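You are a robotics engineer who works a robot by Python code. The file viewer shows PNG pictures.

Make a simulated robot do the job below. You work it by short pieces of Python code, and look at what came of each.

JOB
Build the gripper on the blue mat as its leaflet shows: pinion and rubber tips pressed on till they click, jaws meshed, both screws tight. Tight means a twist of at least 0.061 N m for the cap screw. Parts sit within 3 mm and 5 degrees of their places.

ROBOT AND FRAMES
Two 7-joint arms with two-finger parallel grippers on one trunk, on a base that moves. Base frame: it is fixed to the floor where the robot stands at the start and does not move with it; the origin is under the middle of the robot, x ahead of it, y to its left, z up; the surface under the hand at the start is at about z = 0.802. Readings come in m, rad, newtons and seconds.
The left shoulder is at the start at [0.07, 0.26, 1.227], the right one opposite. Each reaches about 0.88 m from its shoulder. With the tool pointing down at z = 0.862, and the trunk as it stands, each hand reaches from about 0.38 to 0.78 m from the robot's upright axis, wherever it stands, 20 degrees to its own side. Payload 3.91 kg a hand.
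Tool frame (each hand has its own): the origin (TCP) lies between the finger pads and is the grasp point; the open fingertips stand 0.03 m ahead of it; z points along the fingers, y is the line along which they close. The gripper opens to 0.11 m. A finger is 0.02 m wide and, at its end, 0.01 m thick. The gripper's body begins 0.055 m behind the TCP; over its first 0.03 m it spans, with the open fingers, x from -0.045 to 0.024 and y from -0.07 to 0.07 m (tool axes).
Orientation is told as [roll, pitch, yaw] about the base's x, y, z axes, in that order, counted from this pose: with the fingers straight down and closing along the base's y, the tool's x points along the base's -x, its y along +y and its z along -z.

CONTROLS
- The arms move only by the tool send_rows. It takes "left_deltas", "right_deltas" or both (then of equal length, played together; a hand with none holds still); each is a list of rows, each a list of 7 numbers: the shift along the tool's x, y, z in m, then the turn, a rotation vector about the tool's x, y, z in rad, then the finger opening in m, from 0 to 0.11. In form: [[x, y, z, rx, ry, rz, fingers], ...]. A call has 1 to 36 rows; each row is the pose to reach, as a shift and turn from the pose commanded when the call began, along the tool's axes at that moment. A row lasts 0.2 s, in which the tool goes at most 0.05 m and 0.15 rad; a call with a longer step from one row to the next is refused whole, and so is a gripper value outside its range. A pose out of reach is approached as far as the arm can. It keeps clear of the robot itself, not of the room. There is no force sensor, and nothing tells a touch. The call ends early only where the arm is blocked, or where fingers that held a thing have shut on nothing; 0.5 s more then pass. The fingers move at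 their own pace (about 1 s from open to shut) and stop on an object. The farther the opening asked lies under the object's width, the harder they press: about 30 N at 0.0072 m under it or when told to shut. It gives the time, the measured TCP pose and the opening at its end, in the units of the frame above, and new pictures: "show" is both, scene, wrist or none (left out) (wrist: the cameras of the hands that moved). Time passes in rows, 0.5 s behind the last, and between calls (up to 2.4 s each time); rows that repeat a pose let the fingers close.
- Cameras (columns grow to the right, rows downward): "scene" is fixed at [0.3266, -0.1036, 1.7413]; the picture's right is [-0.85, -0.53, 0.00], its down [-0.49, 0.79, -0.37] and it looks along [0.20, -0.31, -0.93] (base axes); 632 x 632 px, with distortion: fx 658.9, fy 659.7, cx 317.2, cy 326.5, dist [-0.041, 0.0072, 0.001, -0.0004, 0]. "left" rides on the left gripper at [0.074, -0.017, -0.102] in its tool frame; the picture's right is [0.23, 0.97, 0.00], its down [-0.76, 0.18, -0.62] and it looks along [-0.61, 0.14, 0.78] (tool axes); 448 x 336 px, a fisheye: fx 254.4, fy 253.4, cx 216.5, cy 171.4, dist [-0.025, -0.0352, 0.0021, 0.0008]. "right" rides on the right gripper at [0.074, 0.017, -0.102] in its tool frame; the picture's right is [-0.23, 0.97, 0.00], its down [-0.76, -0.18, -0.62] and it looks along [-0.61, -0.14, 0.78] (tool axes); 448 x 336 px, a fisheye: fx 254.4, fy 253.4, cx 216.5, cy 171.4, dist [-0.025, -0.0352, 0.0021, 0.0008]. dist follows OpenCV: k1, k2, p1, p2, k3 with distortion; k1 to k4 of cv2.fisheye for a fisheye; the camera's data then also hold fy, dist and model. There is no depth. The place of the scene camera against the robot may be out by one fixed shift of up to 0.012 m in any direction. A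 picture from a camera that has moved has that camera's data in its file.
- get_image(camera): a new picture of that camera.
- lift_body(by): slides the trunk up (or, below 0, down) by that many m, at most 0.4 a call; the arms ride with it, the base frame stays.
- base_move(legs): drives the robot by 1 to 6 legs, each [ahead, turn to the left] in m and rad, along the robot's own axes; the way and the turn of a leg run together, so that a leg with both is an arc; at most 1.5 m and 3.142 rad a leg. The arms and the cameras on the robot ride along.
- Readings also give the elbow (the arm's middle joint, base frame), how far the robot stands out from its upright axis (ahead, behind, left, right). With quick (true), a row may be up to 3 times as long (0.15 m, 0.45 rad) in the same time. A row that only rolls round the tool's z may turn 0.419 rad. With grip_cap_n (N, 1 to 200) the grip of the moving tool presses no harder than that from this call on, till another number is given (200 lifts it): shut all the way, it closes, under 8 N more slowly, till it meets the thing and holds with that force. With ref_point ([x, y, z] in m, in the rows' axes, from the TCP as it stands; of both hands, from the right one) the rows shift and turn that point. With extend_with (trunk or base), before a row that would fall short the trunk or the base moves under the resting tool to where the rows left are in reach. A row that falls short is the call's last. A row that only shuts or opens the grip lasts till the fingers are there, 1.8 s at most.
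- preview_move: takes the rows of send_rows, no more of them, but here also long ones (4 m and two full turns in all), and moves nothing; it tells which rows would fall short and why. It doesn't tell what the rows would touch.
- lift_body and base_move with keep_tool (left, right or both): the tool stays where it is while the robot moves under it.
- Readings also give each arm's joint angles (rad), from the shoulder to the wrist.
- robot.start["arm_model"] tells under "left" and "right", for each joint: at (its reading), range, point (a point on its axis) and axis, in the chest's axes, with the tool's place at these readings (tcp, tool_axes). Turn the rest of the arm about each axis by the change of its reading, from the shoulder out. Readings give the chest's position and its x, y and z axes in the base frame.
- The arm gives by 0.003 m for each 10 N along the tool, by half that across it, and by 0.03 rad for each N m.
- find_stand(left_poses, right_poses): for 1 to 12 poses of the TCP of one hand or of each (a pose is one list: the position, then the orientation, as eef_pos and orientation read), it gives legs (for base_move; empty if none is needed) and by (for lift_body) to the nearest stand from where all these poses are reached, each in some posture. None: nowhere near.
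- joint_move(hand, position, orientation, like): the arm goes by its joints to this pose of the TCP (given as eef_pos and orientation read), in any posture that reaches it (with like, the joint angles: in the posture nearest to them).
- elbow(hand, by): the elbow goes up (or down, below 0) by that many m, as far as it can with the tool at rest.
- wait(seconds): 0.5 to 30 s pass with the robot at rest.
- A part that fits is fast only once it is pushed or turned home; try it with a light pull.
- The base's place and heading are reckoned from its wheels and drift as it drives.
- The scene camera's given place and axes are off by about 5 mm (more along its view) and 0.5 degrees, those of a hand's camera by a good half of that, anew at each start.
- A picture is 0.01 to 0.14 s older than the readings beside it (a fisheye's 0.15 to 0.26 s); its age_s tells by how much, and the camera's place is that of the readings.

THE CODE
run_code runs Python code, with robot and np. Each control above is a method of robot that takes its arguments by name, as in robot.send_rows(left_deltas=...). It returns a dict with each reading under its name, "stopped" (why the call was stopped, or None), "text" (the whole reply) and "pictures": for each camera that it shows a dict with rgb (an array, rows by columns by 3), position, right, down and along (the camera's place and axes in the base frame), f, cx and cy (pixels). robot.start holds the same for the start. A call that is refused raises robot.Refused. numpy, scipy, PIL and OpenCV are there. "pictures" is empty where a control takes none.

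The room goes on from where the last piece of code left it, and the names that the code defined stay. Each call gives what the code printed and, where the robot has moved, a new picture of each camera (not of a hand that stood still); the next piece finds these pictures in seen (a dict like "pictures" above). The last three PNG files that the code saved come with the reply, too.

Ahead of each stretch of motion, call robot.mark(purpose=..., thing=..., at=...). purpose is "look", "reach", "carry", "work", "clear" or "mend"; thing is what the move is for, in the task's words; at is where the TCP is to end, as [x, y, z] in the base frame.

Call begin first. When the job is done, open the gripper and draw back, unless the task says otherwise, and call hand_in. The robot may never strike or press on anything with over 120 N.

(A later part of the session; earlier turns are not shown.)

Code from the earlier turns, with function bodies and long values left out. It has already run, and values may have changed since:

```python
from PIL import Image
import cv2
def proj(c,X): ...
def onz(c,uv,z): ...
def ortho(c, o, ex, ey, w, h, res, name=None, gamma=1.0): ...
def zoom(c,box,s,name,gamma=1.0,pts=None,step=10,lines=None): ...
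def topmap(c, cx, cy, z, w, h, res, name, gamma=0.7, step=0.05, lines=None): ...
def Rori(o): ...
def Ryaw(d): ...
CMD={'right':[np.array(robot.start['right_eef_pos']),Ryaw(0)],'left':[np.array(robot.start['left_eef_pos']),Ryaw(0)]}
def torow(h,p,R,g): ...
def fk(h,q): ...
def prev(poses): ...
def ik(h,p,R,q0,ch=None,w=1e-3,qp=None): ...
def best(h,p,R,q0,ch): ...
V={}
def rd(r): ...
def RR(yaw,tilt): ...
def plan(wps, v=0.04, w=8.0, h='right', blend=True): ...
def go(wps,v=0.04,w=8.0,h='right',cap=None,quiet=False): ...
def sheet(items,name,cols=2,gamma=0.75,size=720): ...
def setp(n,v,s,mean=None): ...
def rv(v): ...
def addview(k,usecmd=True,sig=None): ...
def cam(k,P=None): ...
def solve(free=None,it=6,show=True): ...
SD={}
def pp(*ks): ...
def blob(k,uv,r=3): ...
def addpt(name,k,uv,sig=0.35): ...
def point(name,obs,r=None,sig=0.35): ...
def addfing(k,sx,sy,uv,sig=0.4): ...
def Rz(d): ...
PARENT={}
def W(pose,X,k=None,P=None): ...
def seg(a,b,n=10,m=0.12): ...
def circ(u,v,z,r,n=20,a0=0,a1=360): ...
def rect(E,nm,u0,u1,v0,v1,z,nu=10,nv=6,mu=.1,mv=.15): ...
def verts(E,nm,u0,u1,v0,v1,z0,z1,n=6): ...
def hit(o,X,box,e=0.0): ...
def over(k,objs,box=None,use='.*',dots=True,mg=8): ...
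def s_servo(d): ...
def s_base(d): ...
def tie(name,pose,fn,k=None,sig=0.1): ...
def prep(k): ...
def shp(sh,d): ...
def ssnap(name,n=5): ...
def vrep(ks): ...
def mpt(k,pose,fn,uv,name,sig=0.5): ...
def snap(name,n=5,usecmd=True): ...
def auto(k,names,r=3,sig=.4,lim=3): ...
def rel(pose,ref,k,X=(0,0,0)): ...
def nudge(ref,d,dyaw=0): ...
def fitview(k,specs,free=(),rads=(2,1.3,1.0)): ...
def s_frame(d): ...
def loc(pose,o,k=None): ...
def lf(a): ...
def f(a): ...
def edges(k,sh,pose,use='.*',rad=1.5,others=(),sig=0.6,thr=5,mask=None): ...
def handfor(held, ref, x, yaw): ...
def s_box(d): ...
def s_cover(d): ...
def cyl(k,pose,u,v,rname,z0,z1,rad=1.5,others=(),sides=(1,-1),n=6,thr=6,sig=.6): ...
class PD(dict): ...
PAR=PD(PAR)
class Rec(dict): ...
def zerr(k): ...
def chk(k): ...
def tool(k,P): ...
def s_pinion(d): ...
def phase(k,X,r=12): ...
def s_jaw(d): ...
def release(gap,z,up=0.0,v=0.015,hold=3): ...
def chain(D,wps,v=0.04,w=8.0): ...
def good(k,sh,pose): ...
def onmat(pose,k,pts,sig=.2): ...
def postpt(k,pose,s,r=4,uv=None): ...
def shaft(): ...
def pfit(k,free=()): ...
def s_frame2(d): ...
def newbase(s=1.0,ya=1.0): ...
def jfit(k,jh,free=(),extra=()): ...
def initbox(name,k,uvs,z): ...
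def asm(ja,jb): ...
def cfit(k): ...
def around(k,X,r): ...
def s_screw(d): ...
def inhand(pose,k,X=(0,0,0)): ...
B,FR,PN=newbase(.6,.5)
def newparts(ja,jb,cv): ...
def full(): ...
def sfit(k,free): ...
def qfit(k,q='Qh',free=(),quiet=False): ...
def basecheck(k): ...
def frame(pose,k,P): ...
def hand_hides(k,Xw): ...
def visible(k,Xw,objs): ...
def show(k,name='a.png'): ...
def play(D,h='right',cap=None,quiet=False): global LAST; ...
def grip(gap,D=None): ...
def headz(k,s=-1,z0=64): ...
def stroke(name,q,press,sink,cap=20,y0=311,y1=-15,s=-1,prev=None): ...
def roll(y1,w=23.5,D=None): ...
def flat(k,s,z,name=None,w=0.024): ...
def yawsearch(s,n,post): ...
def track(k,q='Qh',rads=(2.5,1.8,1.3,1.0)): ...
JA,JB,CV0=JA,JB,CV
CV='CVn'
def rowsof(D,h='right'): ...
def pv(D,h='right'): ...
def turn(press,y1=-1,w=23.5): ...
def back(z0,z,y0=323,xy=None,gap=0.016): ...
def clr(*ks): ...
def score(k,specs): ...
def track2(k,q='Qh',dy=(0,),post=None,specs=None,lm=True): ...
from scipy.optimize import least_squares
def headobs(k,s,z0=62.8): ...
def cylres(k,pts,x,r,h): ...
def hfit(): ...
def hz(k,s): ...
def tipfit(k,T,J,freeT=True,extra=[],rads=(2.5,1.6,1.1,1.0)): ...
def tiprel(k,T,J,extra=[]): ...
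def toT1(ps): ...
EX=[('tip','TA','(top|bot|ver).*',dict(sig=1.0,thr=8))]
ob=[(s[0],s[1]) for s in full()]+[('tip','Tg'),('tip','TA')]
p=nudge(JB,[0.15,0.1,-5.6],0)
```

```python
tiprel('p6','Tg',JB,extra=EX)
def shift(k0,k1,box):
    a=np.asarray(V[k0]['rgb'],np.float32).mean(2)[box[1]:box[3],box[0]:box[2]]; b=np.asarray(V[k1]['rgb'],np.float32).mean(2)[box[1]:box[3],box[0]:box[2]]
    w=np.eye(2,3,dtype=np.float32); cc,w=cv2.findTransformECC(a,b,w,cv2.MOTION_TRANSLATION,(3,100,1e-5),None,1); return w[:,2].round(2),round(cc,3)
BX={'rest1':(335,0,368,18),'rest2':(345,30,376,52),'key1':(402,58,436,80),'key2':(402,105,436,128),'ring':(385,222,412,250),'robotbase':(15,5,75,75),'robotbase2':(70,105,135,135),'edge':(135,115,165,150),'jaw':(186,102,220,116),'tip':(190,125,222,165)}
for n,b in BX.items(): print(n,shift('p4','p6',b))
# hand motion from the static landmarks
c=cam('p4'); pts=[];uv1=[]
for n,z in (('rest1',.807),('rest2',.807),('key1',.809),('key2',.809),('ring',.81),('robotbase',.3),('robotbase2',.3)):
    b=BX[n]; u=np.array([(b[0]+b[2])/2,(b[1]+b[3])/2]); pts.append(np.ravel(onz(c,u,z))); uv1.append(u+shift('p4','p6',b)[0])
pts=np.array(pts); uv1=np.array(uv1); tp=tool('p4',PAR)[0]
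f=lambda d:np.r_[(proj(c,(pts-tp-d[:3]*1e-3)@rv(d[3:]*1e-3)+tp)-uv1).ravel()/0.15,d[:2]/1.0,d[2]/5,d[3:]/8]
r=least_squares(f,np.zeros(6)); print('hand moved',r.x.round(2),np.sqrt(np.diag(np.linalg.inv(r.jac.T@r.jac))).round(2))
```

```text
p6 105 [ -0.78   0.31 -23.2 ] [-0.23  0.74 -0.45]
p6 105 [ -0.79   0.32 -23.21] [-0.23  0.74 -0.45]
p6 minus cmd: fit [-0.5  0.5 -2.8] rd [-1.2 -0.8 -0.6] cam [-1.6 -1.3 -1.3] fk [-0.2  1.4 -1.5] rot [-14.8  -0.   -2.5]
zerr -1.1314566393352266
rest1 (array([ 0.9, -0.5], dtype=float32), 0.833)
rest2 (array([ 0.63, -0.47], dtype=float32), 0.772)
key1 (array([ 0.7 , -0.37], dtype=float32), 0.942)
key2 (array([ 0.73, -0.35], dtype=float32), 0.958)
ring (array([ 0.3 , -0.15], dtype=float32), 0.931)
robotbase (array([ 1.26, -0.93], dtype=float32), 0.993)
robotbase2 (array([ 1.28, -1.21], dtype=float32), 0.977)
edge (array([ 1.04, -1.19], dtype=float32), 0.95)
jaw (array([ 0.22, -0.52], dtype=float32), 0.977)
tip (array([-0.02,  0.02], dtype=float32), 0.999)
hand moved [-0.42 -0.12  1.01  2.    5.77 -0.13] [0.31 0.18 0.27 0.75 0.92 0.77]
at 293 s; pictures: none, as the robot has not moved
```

```python
go([(None,None,0.9317),(None,None,0.932)],v=[0.0022,0.00015])
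tiprel('p7','Tg',JB,extra=EX)
for n,b in BX.items(): print(n,shift('p6','p7',b))
sheet([over('p7',ob),('p6',(160,55,270,165)),('p7',(160,55,270,165))],'a.png',gamma=.5,size=520,cols=3)
```

```text
t 294.2 cmd [  0.4737  -0.3327   0.932  235.6055   0.008 ] err mm [-0.8  0.9 -1.6] rot err [-0.001  0.004 -0.003] gap 0.0213 q [1.813, 0.862, -2.035, 2.129, -1.255, -0.009, -1.312]
p7 98 [ -0.98   0.86 -22.25] [-0.26  1.36 -1.66]
p7 98 [ -0.97   0.86 -22.23] [-0.28  1.36 -1.67]
p7 minus cmd: fit [-1.5  1.6 -4.4] rd [-0.8  0.9 -1.6] cam [0.2 0.3 0.9] fk [ 0.3  0.5 -1.6] rot [-35.8 -11.4  -3.2]
zerr -0.7793207020615478
rest1 (array([-1.84, -0.71], dtype=float32), 0.985)
rest2 (array([-1.9, -1.2], dtype=float32), 0.91)
key1 (array([-1.67, -1.27], dtype=float32), 0.965)
key2 (array([-1.43, -1.3 ], dtype=float32), 0.912)
ring (array([-0.46, -1.19], dtype=float32), 0.889)
robotbase (array([ 0.55, -0.1 ], dtype=float32), 0.995)
robotbase2 (array([ 0.35, -0.36], dtype=float32), 0.966)
edge (array([ 0.53, -0.52], dtype=float32), 0.992)
jaw (array([ 0.2 , -0.96], dtype=float32), 0.975)
tip (array([-0.02, -0.04], dtype=float32), 0.999)
at 294 s; pictures: scene, a.png
```

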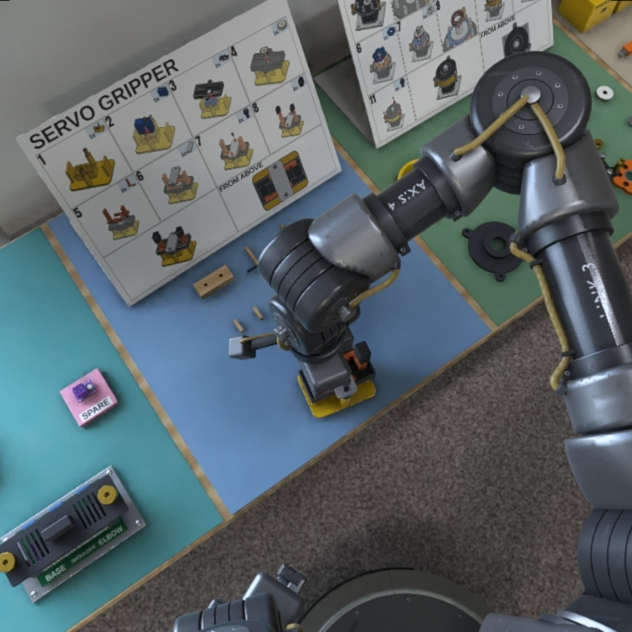

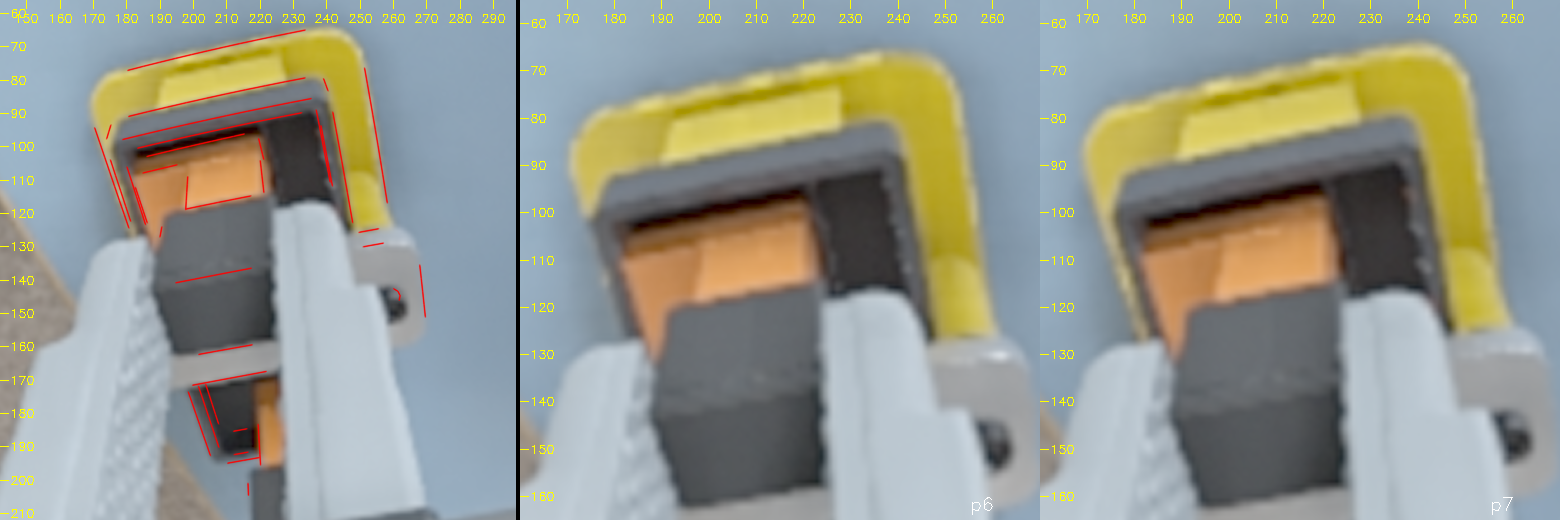

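```python
go([(None,None,0.9265),(None,None,0.9165),(None,None,0.9162)],v=[0.002,0.0025,0.00015])
x,a=tipfit('p8','Tg',JB,extra=EX)
for n,b in BX.items(): print(n,shift('p4','p8',b))
sheet([over('p8',ob),('p4',(160,55,270,165)),('p8',(160,55,270,165))],'a.png',gamma=.5,size=520,cols=3)
```

```text
t 296.0 cmd [  0.4737  -0.3327   0.9162 235.6055   0.008 ] err mm [-0.4  1.4 10. ] rot err [-0.002 -0.006  0.   ] gap 0.0213 q [1.813, 0.857, -2.059, 2.121, -1.229, -0.024, -1.319]
p8 minus cmd: fit [ 0.2 -0.9  9.9] rd [-0.4  1.4 10. ] cam [0.  0.1 9.9] fk [-0.3  1.8 12.2] rot [-6.3 -6.7  0.6]
p8 tip bottom rel jaw top [ -1.14  -1.08 -23.83] [ 0.01  0.11 -0.41] in hand [  0.83   0.22 -44.5  179.97   0.1   -0.42] zerr 10.7 gap 0.0213
rest1 (array([1.05, 1.18], dtype=float32), 0.961)
rest2 (array([0.61, 1.03], dtype=float32), 0.975)
key1 (array([0.51, 0.85], dtype=float32), 0.933)
key2 (array([0.39, 0.86], dtype=float32), 0.958)
ring (array([0.14, 0.75], dtype=float32), 0.97)
robotbase (array([0.5 , 0.45], dtype=float32), 0.985)
robotbase2 (array([0.66, 0.45], dtype=float32), 0.933)
edge (array([0.64, 0.66], dtype=float32), 0.996)
jaw (array([ 0.14, -0.38], dtype=float32), 0.99)
tip (array([0.02, 0.01], dtype=float32), 1.0)
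at 296 s; pictures: scene, right, a.png
```

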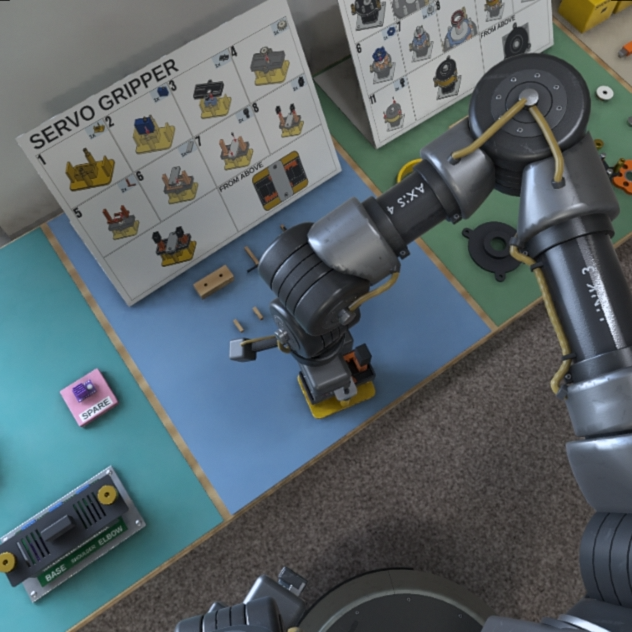

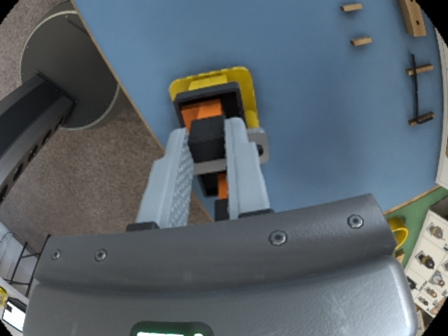

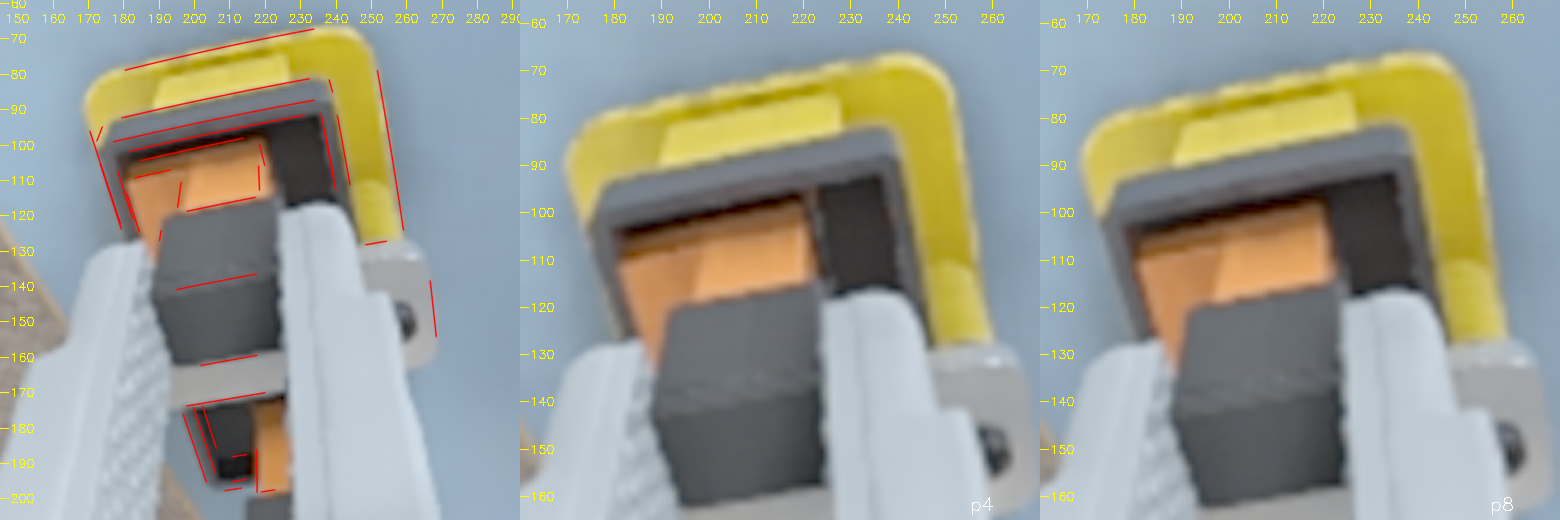

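```python
robot.mark(purpose='clear',thing='second rubber tip',at=[0.535,-0.41,0.985])
p0=CMD['right'][0].copy()
D=plan([(None,None,0.9258)],v=0.004); D=grip(0.04,D)
D=chain(D,[(p0[0],p0[1],0.95,None,0.06),(p0[0]+0.012,p0[1]-0.015,0.972,None,0.08),(0.5345,-0.4095,0.985),(0.535,-0.41,0.985)],v=[0.014,0.025,0.03,0.0005])
if pv(D): play(D)
```

```text
every row is in reach
t 299.4 cmd [  0.535   -0.41     0.985  235.6055   0.08  ] err mm [-0.4 -1.3 -0.8] rot err [-0.001 -0.005  0.   ] gap 0.0799 q [1.995, 0.909, -2.147, 1.829, -1.279, 0.187, -1.669]
at 299 s; pictures: scene, right
```

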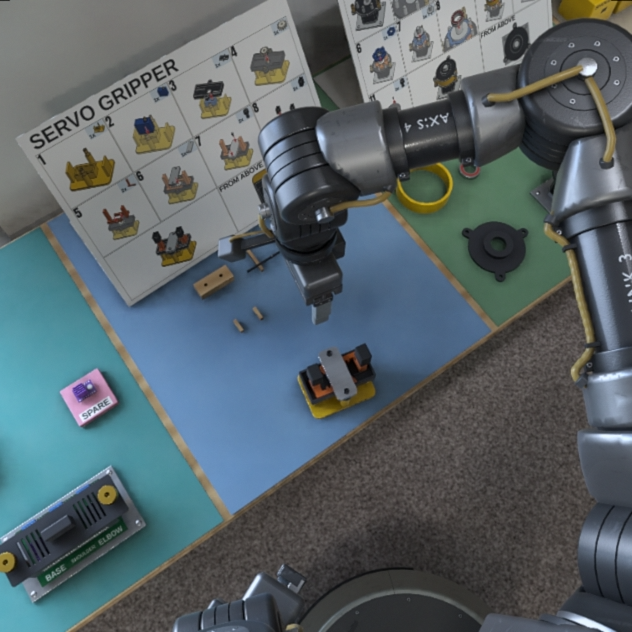

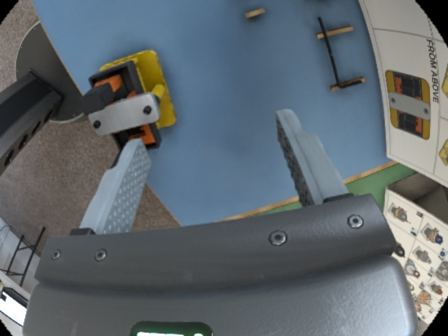

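```python
snap('q1'); ssnap('S_q1')
for n,o in (('JAf',JA),('JBf',JB)):
    PARENT[n]=FR; setp(n,PAR[o].copy(),[1,1,.3,1,1,1])
for n,j in (('TAf','JAf'),('TBf','JBf')):
    PARENT[n]=j; setp(n,[0,0,57.66-22.5,0,0,0],[.15,.15,2,.5,.3,.3])
SP=[('base',B,'plt.*'),('frame',FR,'(top|in|bot).*'),('jaw','JAf','.*',dict(sig=.8)),('jaw','JBf','.*',dict(sig=.8)),('cover',CV,'top.*',dict(sig=.6)),('tip','TAf','.*',dict(sig=.6,thr=8)),('tip','TBf','.*',dict(sig=.6,thr=8))]
track2('q1',dy=(-2,0,2),specs=SP)
fitview('q1',SP,['JAf','JBf','TAf','TBf'],rads=(1.8,1.3,1.0))
for n in ('JAf','JBf','TAf','TBf'): print(n,PAR[n].round(2),SD[n].round(2))
print('depths',57.66-PAR['TAf'][2],57.66-PAR['TBf'][2],'heads',hz('q1',-1),hz('q1',1))
obf=[(s[0],s[1]) for s in SP]; o=over('q1',obf)
sheet([o,('q1',o[1]),('S_q1',(285,325,390,430)),('S_q1',(140,210,210,280))],'a.png',gamma=.55,size=700,cols=2)
```

```text
[115, 115, 116]
q1 minus cmd: fit [-0.7 -0.2 -0.3] rd [-0.4 -1.3 -0.8] cam [-1.5 -1.5  0.7] fk [-1.1  0.8 -0. ] rot [ 1.5 -3.4 13.9]
q1 base [ 452.52 -362.86   56.49] Qh (array([  5.67, -94.42, 152.75]), array([179.91,   0.18,   0.12])) zerr -0.1 gap 0.0799
JAf [-36.69  -0.27   4.71 180.68  -0.48  -0.07] [0.42 0.45 0.29 0.67 0.82 0.76]
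JBf [35.46  0.54  4.59 -0.05  0.61 -1.25] [0.25 0.39 0.29 0.68 0.79 0.45]
TAf [ 0.02  0.02 35.23  0.02 -0.01  0.02] [0.15 0.15 2.   0.5  0.3  0.3 ]
TBf [ 0.   -0.02 33.42 -0.02  0.01  0.01] [0.14 0.15 1.09 0.48 0.3  0.29]
depths 22.430847642001766 24.23864850079424 heads 62.41 61.99
at 299 s; pictures: a.png
```

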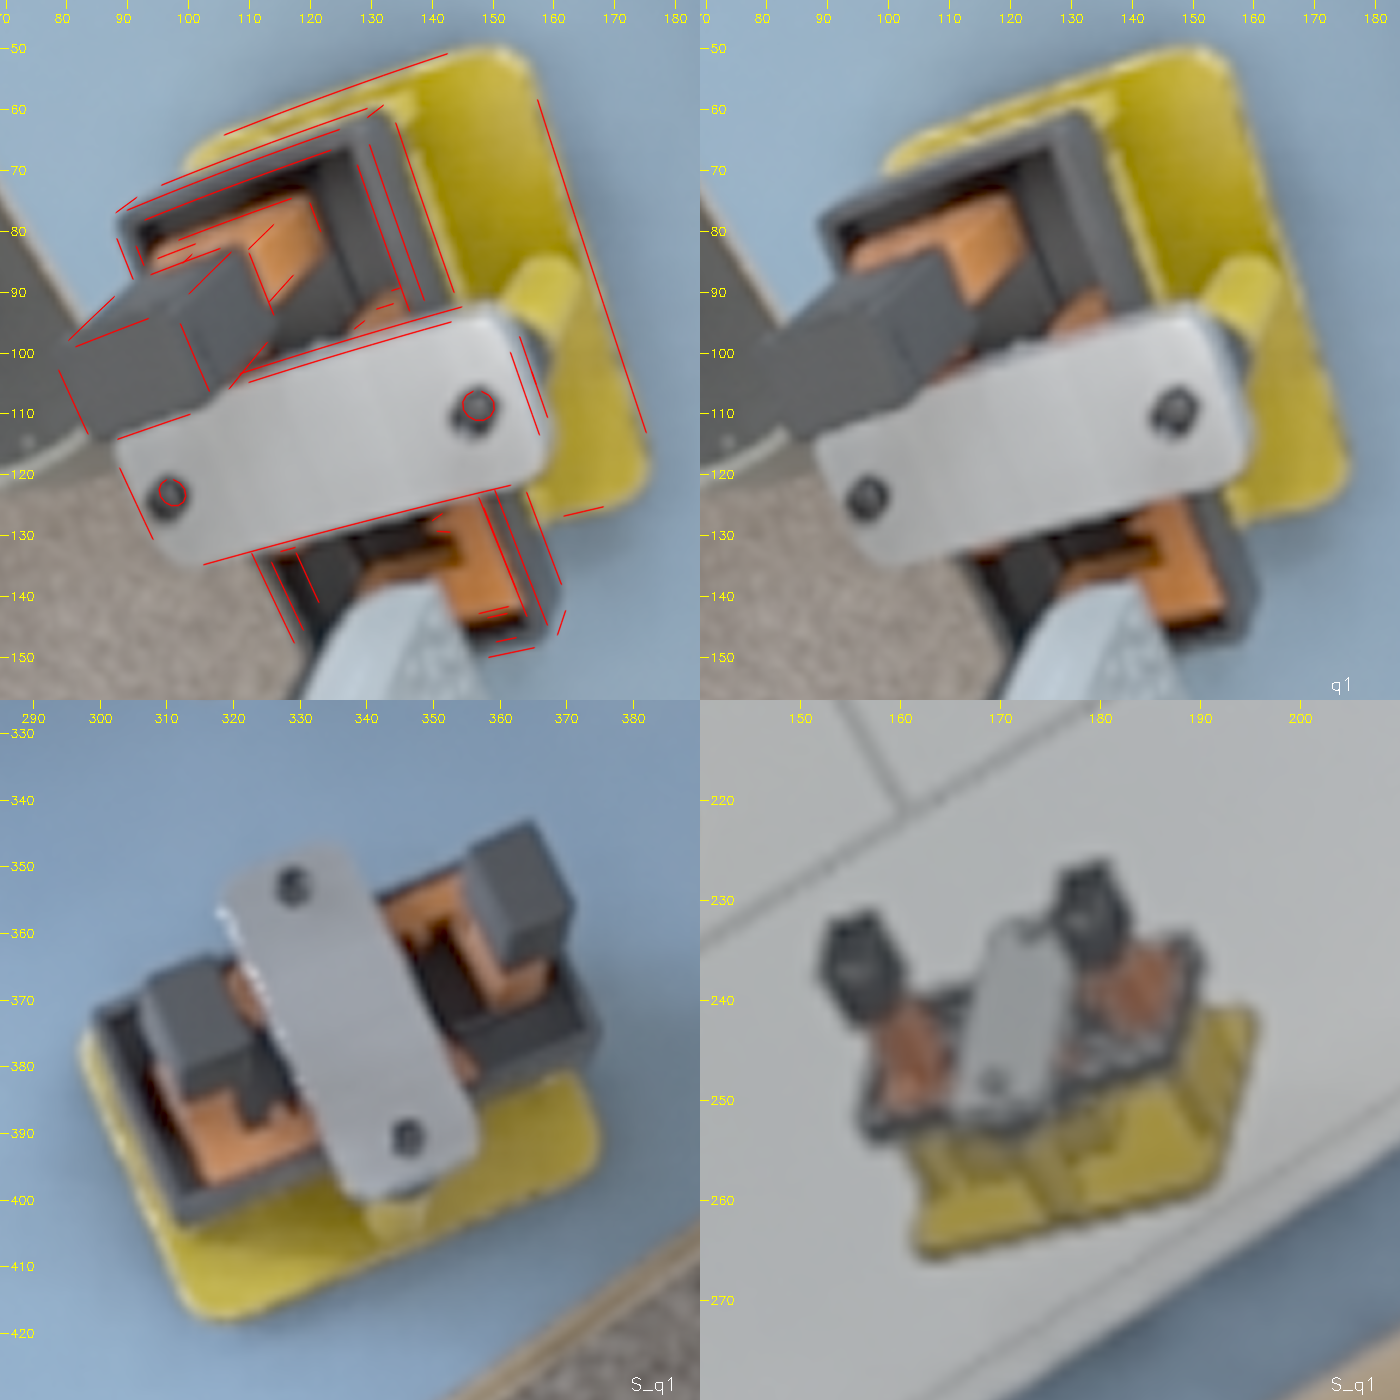

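```python
setp('TA',[0,0,57.66-22.3,0,0,0],[.15,.3,2,.5,.3,.3])
for rad in (2,1.3,1):
    for k in ('p2','p3','p4'):
        edges(k,'tip','TA','botu.*|topu.*',rad,others=[('tip','Tg')],thr=8,mask=lambda nm,X,uv:uv[:,0]<225.5)
    solve(['TA'],show=False)
print('first tip depth',57.66-PAR['TA'][2],SD['TA'][2])
a=robot.start['pictures']['scene']['rgb']; b=np.asarray(V['S_q1']['rgb']).astype(np.uint8)
Image.fromarray(np.hstack([np.asarray(a,np.uint8),b])).resize((1768,884),Image.LANCZOS).save('a.png')
```

```text
first tip depth 22.574281686752684 0.35600239851197296
at 299 s; pictures: a.png
```

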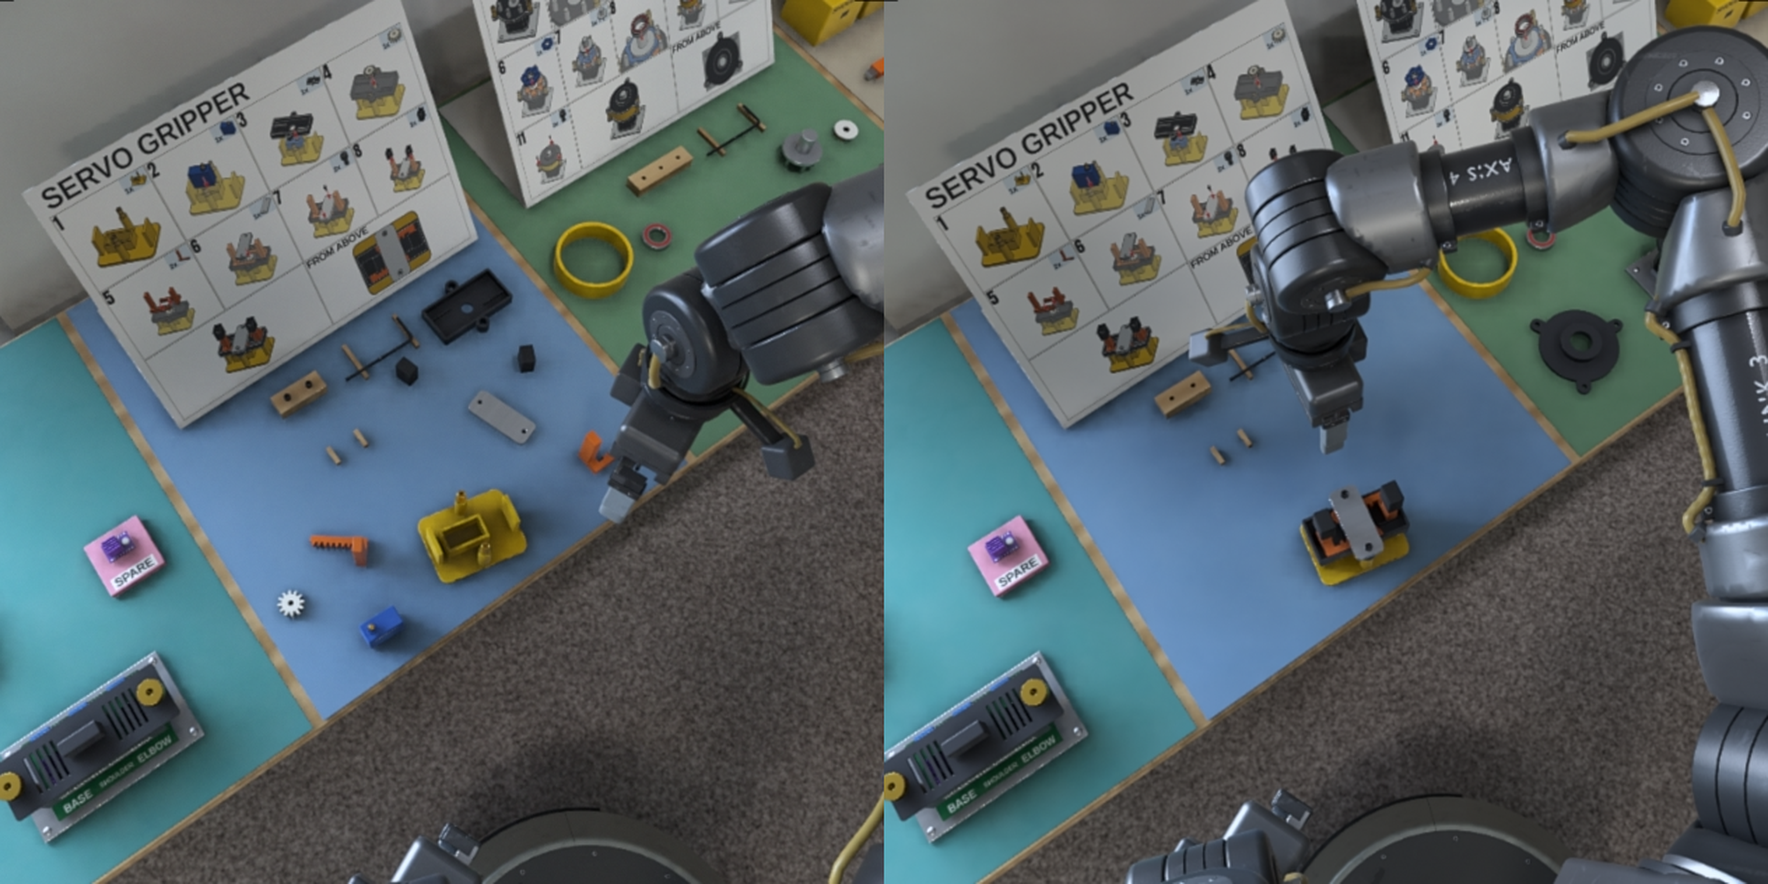

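```python
BX2={'T1':((385,30,418,62),.815),'ring':((385,195,420,235),.81),'robotbase':((22,25,80,85),.3),'robotbase2':((45,90,100,125),.3),'edge':((150,115,172,145),.8),'edge2':((290,175,370,205),.8),'edge3':((75,5,125,60),.8),'key':((405,2,446,20),.809)}
def handmove(k0,k1,BXs):
    c=cam(k0); pts=[]; uv1=[]; Wt=[]
    for n,(b,z) in BXs.items():
        s,cc=shift(k0,k1,b); u=np.array([(b[0]+b[2])/2,(b[1]+b[3])/2]); pts.append(np.ravel(onz(c,u,z))); uv1.append(u+s)
        g=np.gradient(np.asarray(V[k0]['rgb'],float).mean(2)[b[1]:b[3],b[0]:b[2]]); G=np.stack([g[1].ravel(),g[0].ravel()]); M=G@G.T; M/=np.linalg.eigvalsh(M)[1]; Wt.append(M)
    pts=np.array(pts); uv1=np.array(uv1); Wt=np.array(Wt); tp=tool(k0,PAR)[0]
    f=lambda d:np.r_[np.einsum('nij,nj->ni',Wt,proj(c,(pts-tp-d[:3]*1e-3)@rv(d[3:]*1e-3)+tp)-uv1).ravel()/0.1,d[:2]/1.0,d[2]/5,d[3:]/8]
    r=least_squares(f,np.zeros(6)); print(k0,k1,'hand moved',r.x.round(2),np.sqrt(np.diag(np.linalg.inv(r.jac.T@r.jac))).round(2))
handmove('o5','o6',BX2); handmove('o6','o7',BX2)
for k0,k1 in (('o5','o6'),('o6','o7')):
    print(k0,k1,[(n,shift(k0,k1,b)[0]) for n,b in (('screwL',(146,69,163,86)),('screwR',(235,49,252,66)),('jawfoot',(192,94,222,108)),('heel',(226,104,244,116)),('tip',(188,125,222,162)))])
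for k0,k1 in (('p4','p6'),('p6','p7'),('p4','p8')):
    print(k0,k1,[(n,shift(k0,k1,b)[0]) for n,b in (('plateL',(165,74,190,98)),('plateR',(232,62,258,86)),('frameL',(174,88,190,106)),('frameR',(228,78,245,98)))])
```

```text
o5 o6 hand moved [-0.03  0.49 -2.   -4.44 -3.17 -1.57] [0.19 0.13 0.14 0.46 0.85 0.44]
o6 o7 hand moved [ 0.42 -0.53  1.22  5.04  5.28  1.23] [0.18 0.13 0.14 0.46 0.82 0.44]
o5 o6 [('screwL', array([-0.76,  1.21], dtype=float32)), ('screwR', array([0.29, 0.82], dtype=float32)), ('jawfoot', array([0.1, 0.4], dtype=float32)), ('heel', array([0.17, 1.35], dtype=float32)), ('tip', array([ 0.04, -0.02], dtype=float32))]
o6 o7 [('screwL', array([ 0.05, -0.64], dtype=float32)), ('screwR', array([-0.38, -0.45], dtype=float32)), ('jawfoot', array([-0.1 , -0.29], dtype=float32)), ('heel', array([-0.12, -0.14], dtype=float32)), ('tip', array([-0.02,  0.01], dtype=float32))]
p4 p6 [('plateL', array([ 0.55, -1.  ], dtype=float32)), ('plateR', array([ 0.79, -0.61], dtype=float32)), ('frameL', array([ 0.62, -1.04], dtype=float32)), ('frameR', array([ 0.39, -0.85], dtype=float32))]
p6 p7 [('plateL', array([-0.79, -0.85], dtype=float32)), ('plateR', array([-1.75, -1.19], dtype=float32)), ('frameL', array([ 0.38, -1.12], dtype=float32)), ('frameR', array([-0.44, -1.14], dtype=float32))]
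p4 p8 [('plateL', array([-1.23, -0.2 ], dtype=float32)), ('plateR', array([-1.18, -0.48], dtype=float32)), ('frameL', array([-1.04, -0.43], dtype=float32)), ('frameR', array([-1.48, -0.21], dtype=float32))]
at 299 s; pictures: none, as the robot has not moved
```

Request:
hand_in()

```text
Handed in.
```

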